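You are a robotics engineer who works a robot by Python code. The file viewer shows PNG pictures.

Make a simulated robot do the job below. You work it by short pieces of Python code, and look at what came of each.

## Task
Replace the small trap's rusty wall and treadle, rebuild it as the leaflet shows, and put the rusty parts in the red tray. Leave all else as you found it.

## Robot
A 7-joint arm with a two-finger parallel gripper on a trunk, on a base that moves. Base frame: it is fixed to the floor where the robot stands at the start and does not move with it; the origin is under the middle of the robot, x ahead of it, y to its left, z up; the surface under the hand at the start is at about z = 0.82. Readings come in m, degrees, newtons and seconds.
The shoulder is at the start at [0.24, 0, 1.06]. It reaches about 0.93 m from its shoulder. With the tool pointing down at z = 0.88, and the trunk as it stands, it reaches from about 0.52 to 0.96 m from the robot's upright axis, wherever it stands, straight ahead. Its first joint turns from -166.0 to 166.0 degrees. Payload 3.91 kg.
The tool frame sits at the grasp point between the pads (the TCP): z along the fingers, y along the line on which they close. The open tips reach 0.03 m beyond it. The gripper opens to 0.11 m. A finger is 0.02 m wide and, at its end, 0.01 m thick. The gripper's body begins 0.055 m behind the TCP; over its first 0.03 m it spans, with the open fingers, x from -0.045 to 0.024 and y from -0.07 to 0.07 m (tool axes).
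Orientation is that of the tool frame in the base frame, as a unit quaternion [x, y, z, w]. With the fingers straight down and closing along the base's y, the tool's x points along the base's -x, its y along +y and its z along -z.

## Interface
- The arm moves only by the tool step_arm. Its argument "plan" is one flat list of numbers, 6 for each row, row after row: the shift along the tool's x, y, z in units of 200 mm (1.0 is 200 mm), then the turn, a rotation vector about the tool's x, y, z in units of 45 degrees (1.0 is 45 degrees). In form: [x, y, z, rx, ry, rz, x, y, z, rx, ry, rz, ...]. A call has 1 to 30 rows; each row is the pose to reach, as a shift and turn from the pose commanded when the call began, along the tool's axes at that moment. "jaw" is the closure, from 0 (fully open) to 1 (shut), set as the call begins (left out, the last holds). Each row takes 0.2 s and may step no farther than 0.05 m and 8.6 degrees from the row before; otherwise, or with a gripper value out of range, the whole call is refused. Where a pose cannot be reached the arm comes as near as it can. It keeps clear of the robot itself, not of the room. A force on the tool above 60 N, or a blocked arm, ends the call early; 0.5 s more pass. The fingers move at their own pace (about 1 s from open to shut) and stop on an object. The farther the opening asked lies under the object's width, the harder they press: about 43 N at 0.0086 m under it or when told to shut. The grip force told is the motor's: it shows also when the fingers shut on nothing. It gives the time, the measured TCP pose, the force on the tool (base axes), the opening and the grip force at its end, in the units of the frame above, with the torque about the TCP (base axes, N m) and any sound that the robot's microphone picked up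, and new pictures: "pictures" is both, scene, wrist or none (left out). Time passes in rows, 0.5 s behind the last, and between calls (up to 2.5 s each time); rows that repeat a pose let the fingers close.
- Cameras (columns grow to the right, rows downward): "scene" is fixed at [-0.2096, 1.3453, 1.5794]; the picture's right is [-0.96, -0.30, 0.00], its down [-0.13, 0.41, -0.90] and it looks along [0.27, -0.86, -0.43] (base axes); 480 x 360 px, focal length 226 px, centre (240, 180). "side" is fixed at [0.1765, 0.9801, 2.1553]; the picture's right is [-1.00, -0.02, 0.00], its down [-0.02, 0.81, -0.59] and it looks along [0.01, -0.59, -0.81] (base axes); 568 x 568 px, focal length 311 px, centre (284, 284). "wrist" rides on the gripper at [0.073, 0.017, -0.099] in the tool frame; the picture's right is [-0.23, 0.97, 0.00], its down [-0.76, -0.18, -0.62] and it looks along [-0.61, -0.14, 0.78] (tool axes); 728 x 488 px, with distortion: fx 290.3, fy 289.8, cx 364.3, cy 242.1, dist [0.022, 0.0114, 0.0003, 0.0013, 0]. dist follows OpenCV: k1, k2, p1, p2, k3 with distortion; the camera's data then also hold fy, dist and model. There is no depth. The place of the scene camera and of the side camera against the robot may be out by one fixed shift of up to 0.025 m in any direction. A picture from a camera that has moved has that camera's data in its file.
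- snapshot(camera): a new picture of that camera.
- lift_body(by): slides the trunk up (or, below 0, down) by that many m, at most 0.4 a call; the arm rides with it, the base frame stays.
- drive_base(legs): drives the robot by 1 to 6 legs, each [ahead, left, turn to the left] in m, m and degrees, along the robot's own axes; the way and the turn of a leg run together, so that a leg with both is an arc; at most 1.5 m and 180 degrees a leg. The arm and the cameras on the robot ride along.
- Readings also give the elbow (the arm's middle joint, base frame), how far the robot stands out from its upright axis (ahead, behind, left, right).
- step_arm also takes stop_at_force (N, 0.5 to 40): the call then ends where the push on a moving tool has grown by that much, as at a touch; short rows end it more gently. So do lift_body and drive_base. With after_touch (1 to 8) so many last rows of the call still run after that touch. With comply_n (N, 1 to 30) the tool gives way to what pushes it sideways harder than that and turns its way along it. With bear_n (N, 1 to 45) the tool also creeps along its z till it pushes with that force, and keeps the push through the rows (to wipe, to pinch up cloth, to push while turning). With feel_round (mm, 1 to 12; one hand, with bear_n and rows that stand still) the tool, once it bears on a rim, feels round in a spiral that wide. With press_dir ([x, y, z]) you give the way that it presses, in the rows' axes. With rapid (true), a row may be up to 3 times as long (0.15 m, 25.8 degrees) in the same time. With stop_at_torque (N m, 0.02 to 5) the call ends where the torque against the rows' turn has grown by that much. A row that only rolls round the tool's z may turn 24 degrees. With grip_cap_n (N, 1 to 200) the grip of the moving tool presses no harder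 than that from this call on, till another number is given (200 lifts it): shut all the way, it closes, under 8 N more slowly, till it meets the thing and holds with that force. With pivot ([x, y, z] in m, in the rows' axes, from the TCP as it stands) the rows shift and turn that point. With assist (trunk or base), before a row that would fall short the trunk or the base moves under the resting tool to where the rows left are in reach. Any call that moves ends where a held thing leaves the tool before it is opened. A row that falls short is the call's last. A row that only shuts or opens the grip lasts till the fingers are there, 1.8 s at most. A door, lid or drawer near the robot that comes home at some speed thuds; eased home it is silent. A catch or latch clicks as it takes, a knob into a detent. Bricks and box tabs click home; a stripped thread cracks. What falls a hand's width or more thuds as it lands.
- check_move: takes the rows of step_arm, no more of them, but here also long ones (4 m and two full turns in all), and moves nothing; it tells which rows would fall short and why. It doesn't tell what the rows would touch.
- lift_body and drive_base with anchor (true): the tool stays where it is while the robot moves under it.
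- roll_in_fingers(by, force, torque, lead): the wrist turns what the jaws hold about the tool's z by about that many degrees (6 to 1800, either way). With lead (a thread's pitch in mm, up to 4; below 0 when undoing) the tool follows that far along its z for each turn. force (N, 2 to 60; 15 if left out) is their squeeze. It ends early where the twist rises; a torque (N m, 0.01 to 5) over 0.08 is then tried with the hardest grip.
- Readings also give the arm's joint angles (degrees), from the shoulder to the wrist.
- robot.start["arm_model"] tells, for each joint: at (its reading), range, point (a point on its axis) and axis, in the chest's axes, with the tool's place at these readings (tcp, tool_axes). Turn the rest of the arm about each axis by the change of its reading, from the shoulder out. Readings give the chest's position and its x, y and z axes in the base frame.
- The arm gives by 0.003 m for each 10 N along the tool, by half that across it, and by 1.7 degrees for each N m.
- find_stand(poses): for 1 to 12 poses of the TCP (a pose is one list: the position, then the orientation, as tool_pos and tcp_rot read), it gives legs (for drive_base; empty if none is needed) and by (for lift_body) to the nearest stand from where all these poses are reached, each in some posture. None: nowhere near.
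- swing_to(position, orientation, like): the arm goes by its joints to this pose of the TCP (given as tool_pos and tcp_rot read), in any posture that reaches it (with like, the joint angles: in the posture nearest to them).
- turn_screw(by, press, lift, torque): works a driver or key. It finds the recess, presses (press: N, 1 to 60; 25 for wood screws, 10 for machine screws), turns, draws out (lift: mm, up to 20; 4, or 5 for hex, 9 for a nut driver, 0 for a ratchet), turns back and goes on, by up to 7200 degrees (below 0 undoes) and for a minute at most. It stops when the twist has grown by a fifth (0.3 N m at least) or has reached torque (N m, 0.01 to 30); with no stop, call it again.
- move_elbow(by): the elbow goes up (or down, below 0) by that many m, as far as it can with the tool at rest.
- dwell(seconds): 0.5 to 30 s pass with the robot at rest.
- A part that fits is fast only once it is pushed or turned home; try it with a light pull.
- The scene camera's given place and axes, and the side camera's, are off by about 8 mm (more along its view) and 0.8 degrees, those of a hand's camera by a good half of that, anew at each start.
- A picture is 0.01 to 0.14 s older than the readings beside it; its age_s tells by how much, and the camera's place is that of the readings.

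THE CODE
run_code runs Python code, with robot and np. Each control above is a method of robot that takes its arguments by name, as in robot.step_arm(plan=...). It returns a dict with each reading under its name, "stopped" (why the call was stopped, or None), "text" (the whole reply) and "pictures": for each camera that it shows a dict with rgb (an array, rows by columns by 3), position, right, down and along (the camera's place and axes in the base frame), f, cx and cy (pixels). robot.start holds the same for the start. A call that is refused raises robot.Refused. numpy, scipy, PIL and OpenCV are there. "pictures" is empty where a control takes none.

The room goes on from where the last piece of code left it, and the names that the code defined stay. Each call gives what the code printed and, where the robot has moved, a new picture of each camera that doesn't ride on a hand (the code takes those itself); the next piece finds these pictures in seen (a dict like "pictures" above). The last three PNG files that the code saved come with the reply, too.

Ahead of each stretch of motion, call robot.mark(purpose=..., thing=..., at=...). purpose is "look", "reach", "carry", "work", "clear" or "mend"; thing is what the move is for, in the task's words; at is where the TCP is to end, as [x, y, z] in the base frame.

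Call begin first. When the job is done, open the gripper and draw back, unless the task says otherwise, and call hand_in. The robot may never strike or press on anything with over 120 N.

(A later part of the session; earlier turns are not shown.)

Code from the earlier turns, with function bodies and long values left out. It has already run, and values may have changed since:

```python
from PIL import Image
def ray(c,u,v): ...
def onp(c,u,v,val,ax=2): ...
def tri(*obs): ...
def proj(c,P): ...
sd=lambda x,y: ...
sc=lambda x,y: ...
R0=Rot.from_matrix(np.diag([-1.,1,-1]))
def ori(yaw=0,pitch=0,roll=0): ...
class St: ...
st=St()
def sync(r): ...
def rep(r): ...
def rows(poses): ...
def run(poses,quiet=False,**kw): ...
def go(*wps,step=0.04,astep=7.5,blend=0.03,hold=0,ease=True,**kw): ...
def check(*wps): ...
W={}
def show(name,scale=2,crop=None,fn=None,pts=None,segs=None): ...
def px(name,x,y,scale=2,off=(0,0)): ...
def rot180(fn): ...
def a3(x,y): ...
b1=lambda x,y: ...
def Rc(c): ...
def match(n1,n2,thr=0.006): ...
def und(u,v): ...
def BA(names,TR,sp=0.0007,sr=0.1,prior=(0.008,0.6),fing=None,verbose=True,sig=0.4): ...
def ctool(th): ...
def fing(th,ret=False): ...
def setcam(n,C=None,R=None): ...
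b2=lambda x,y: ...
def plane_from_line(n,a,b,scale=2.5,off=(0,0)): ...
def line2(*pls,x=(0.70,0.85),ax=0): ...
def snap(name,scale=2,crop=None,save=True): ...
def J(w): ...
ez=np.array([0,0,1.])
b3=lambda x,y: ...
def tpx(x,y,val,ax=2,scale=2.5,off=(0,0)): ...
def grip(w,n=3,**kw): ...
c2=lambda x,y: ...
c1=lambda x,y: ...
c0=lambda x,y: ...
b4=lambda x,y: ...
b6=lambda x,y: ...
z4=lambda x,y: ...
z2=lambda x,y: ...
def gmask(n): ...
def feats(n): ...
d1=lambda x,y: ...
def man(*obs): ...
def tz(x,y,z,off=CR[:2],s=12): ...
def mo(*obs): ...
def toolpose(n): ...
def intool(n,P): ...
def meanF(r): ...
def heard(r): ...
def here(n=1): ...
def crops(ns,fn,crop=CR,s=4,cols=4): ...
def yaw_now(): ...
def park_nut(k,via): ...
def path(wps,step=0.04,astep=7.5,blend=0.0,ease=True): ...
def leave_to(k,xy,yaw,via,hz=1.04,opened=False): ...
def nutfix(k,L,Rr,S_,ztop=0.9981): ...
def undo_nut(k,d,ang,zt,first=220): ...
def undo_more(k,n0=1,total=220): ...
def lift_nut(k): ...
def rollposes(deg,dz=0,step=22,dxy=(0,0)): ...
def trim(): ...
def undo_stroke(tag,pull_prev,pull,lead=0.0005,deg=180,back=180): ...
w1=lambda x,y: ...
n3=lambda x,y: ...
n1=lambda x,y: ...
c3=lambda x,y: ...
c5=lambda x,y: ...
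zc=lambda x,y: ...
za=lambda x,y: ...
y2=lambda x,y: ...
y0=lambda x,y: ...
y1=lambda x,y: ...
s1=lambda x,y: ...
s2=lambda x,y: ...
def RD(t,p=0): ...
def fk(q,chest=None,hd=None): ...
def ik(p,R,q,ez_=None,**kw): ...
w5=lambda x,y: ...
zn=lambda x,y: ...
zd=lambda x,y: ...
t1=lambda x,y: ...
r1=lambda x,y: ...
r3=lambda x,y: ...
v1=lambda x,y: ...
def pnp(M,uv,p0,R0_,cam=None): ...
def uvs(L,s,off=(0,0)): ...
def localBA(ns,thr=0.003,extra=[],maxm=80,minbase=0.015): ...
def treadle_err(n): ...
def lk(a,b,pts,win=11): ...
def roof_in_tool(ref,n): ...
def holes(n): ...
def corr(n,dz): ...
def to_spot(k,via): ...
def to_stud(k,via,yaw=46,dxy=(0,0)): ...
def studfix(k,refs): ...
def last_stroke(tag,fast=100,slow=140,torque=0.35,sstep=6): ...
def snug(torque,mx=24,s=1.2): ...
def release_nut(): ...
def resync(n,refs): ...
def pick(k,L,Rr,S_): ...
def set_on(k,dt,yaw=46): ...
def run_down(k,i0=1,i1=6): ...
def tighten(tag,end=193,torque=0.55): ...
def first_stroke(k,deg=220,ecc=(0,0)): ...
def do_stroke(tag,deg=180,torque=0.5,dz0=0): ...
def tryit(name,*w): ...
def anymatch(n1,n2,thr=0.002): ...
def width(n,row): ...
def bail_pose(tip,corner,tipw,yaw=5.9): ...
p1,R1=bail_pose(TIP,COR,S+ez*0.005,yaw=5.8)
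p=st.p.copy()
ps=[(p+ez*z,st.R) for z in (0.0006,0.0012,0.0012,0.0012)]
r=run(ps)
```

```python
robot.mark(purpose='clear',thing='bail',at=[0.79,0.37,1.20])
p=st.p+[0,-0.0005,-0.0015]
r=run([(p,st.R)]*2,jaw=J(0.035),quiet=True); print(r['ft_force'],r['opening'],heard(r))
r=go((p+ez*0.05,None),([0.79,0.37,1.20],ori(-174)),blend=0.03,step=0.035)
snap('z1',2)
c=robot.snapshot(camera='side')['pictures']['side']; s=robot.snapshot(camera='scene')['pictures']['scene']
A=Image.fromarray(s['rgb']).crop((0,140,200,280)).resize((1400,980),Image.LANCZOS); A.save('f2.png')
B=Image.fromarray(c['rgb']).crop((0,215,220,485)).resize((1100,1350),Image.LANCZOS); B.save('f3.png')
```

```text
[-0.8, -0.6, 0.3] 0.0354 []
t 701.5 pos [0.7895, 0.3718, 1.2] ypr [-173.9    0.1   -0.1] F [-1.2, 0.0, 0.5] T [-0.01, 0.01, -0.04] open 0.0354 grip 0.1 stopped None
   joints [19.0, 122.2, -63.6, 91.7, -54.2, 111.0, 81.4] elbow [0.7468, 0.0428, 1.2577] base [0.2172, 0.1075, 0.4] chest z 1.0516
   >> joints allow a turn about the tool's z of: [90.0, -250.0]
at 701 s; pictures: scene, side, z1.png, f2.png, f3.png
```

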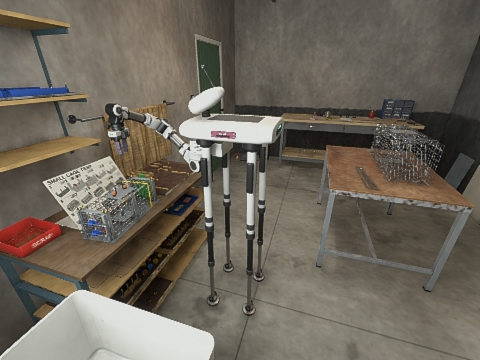

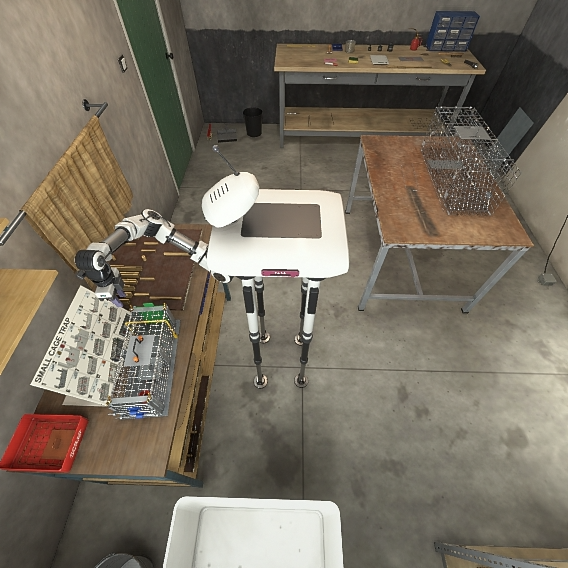

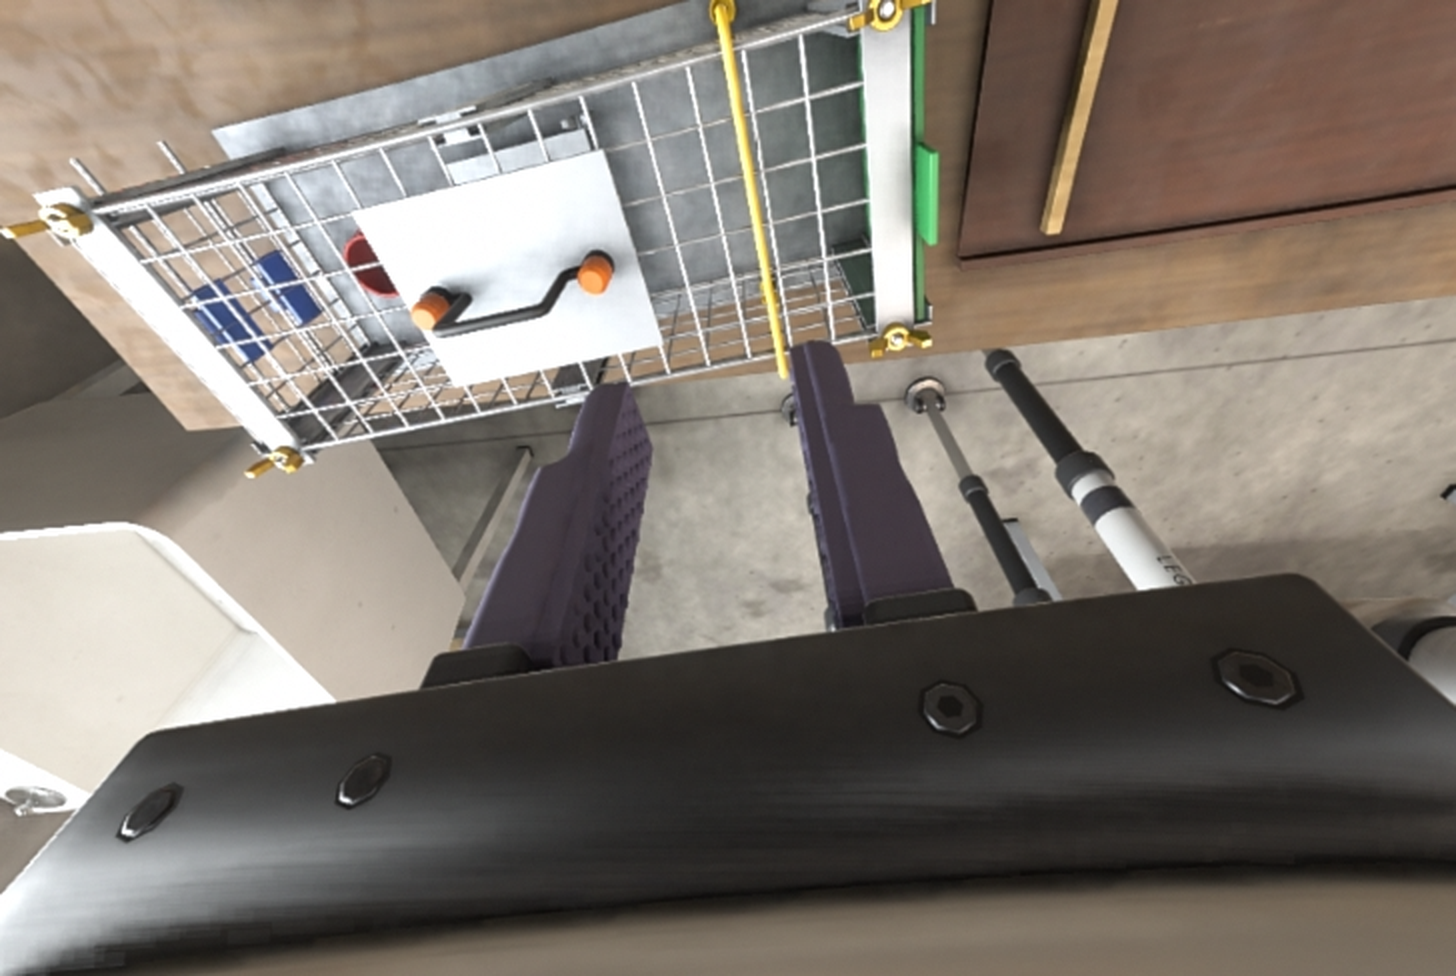

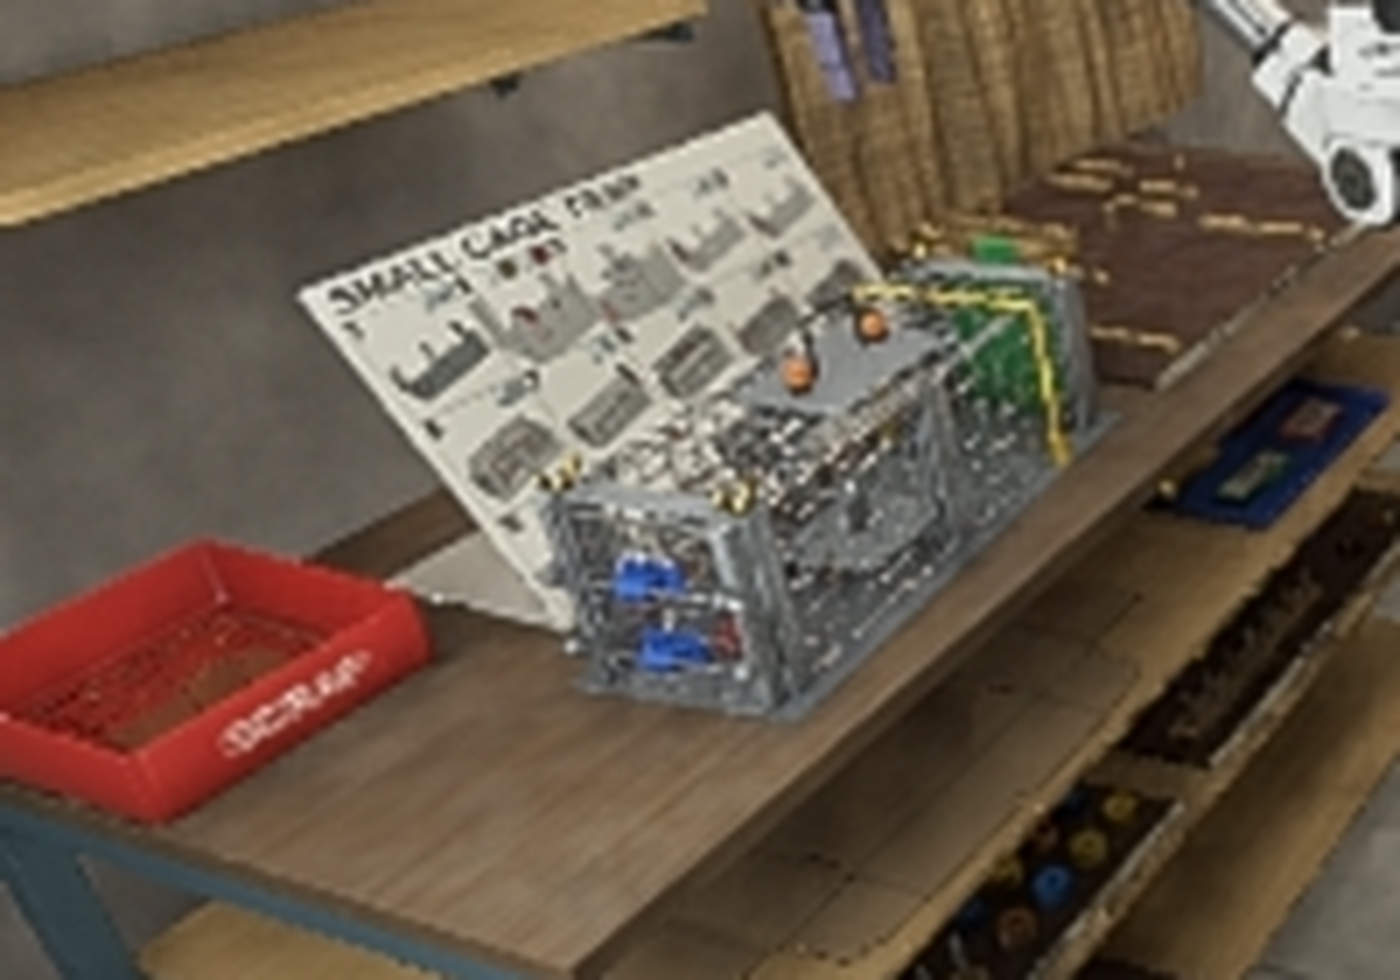

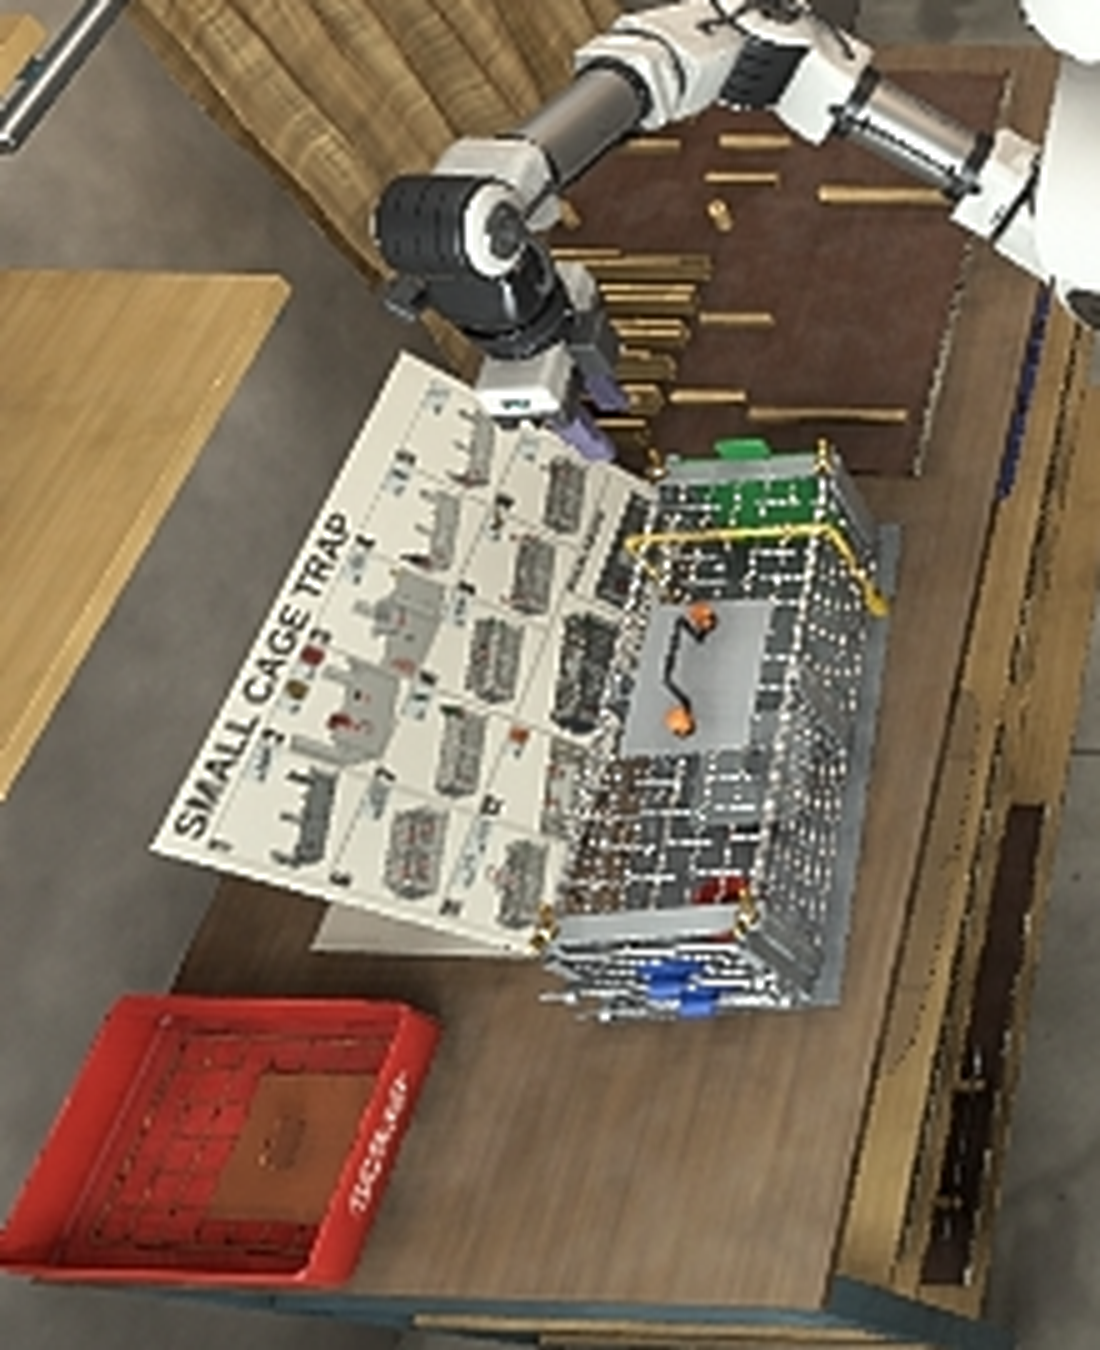

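```python
s0=robot.start['pictures']['scene']['rgb']; c0=robot.start['pictures']['side']['rgb']
def pair(a,b,box,k,fn):
    A=Image.fromarray(a).crop(box); B=Image.fromarray(b).crop(box); sz=(A.width*k,A.height*k)
    Image.fromarray(np.hstack([np.array(A.resize(sz,Image.LANCZOS)),np.array(B.resize(sz,Image.LANCZOS))])).save(fn)
pair(s0,s['rgb'],(70,160,170,250),8,'f1.png'); pair(c0,c['rgb'],(90,290,190,430),8,'f2.png'); pair(c0,c['rgb'],(0,200,260,500),3,'f3.png')
```

```text
at 701 s; pictures: f1.png, f2.png, f3.png
```

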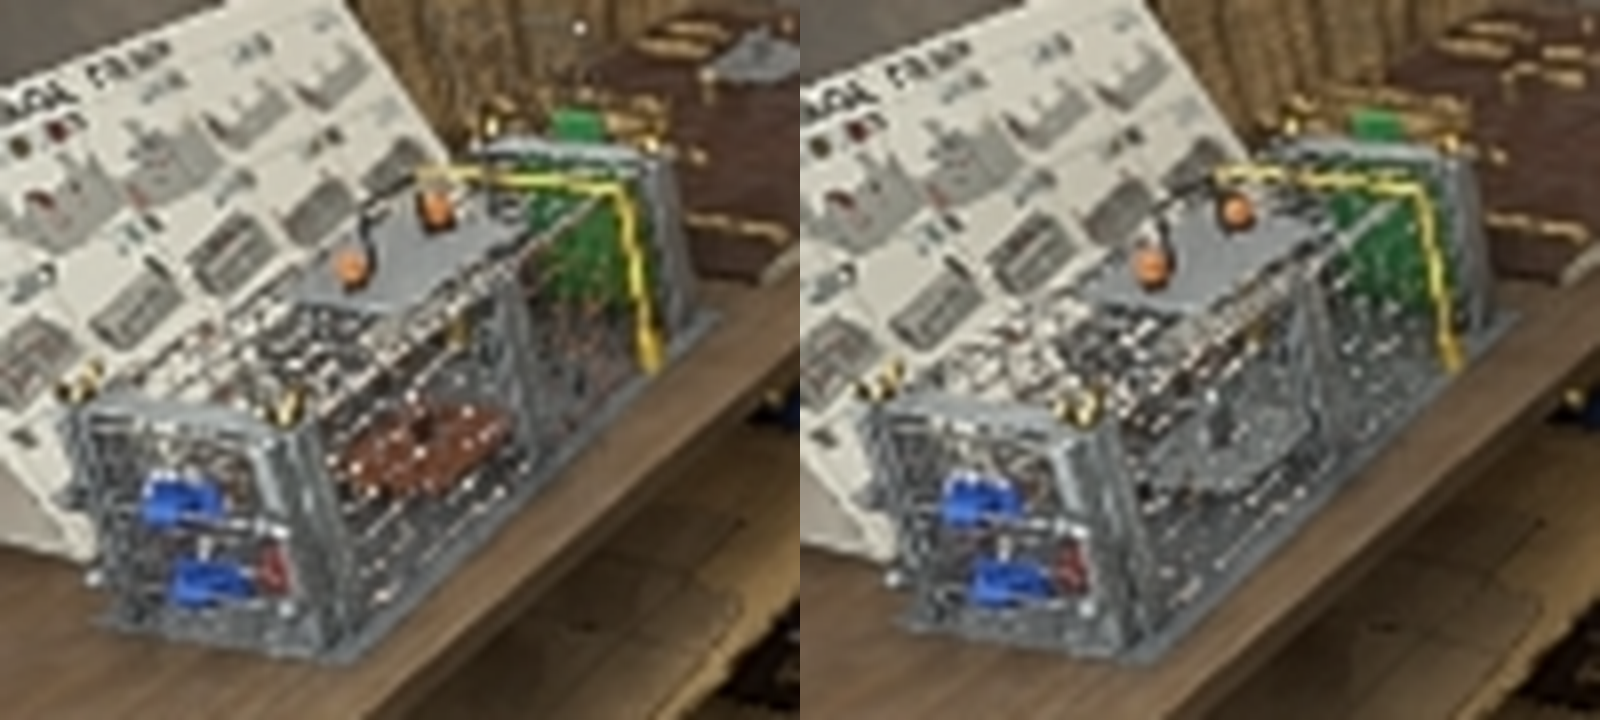

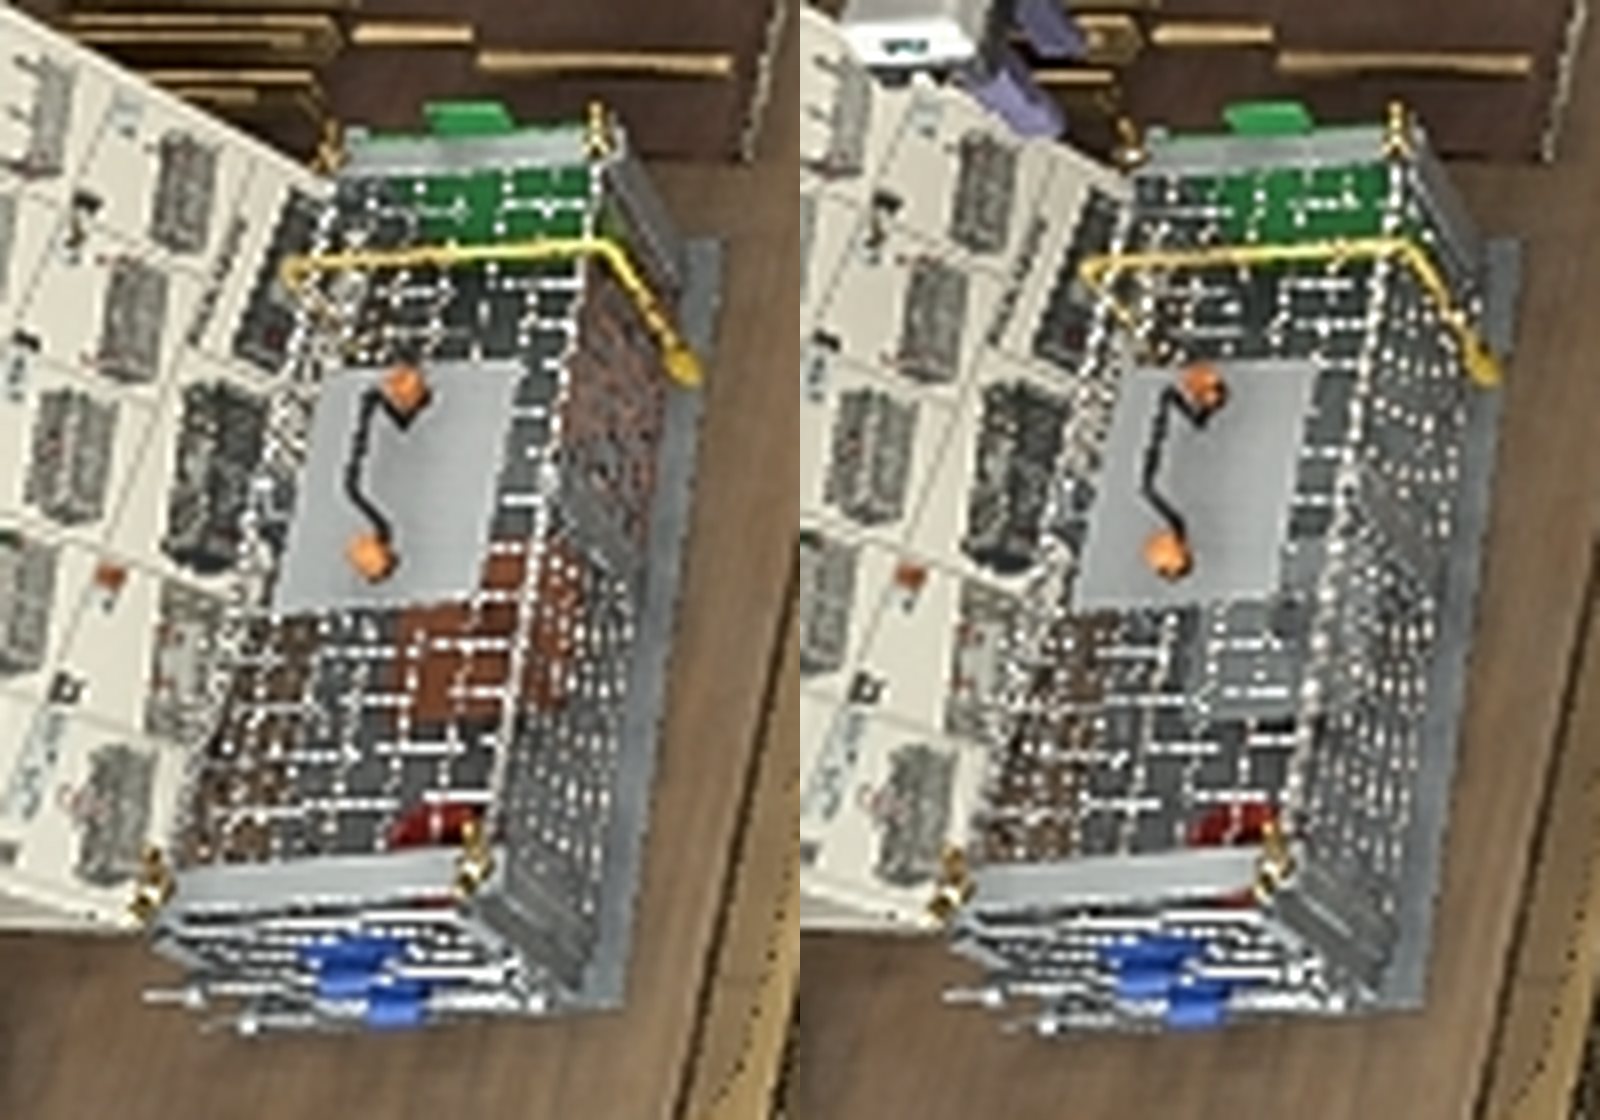

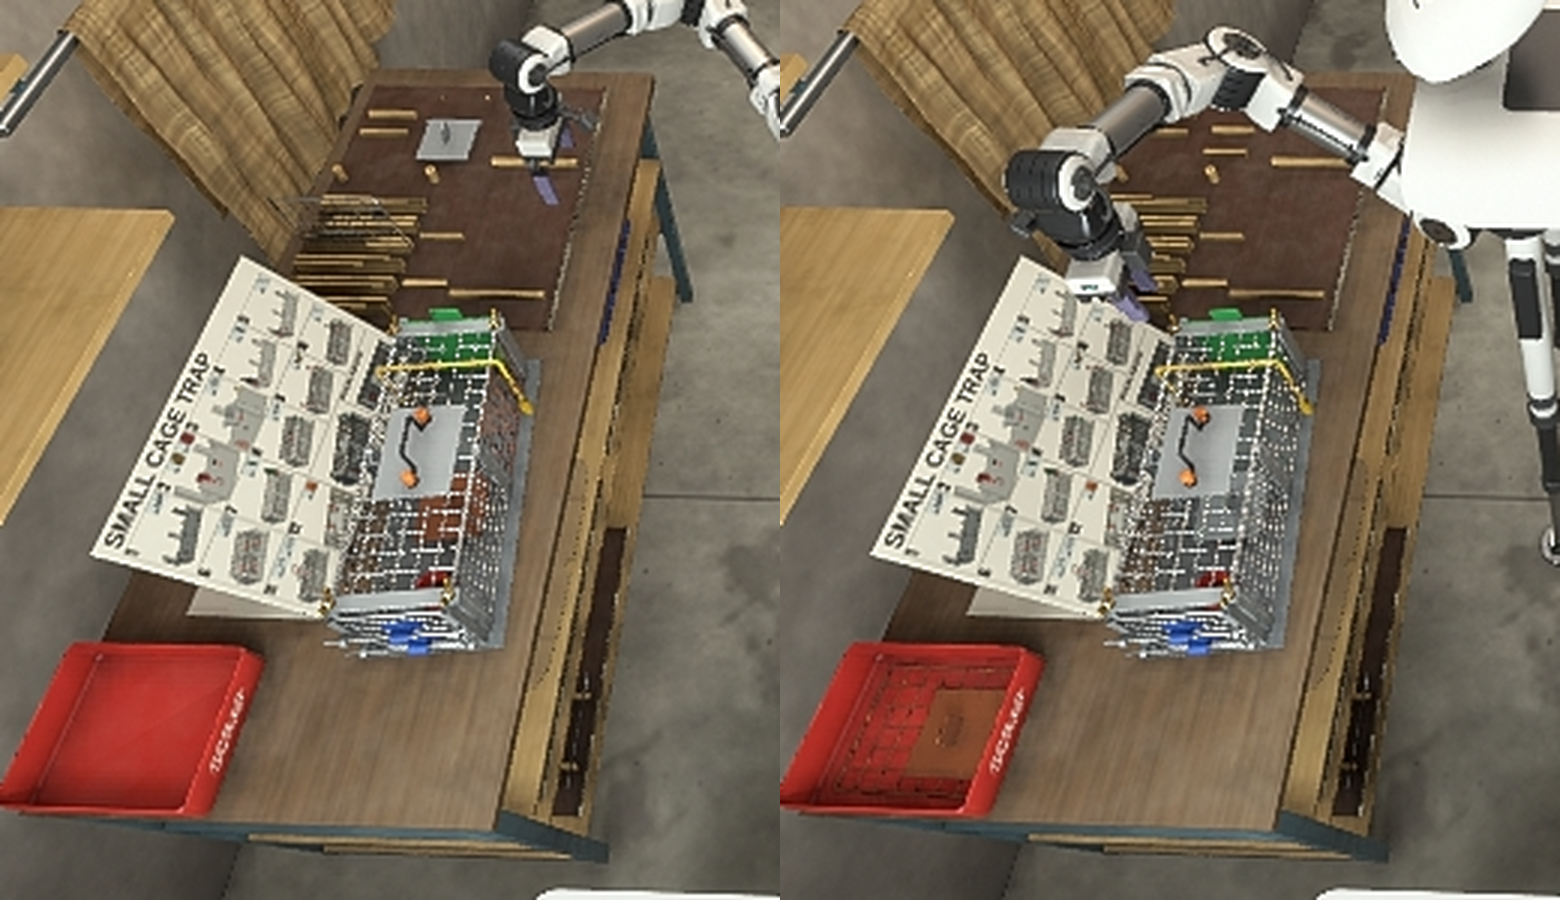

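Request:
hand_in()

```text
Handed in.
```

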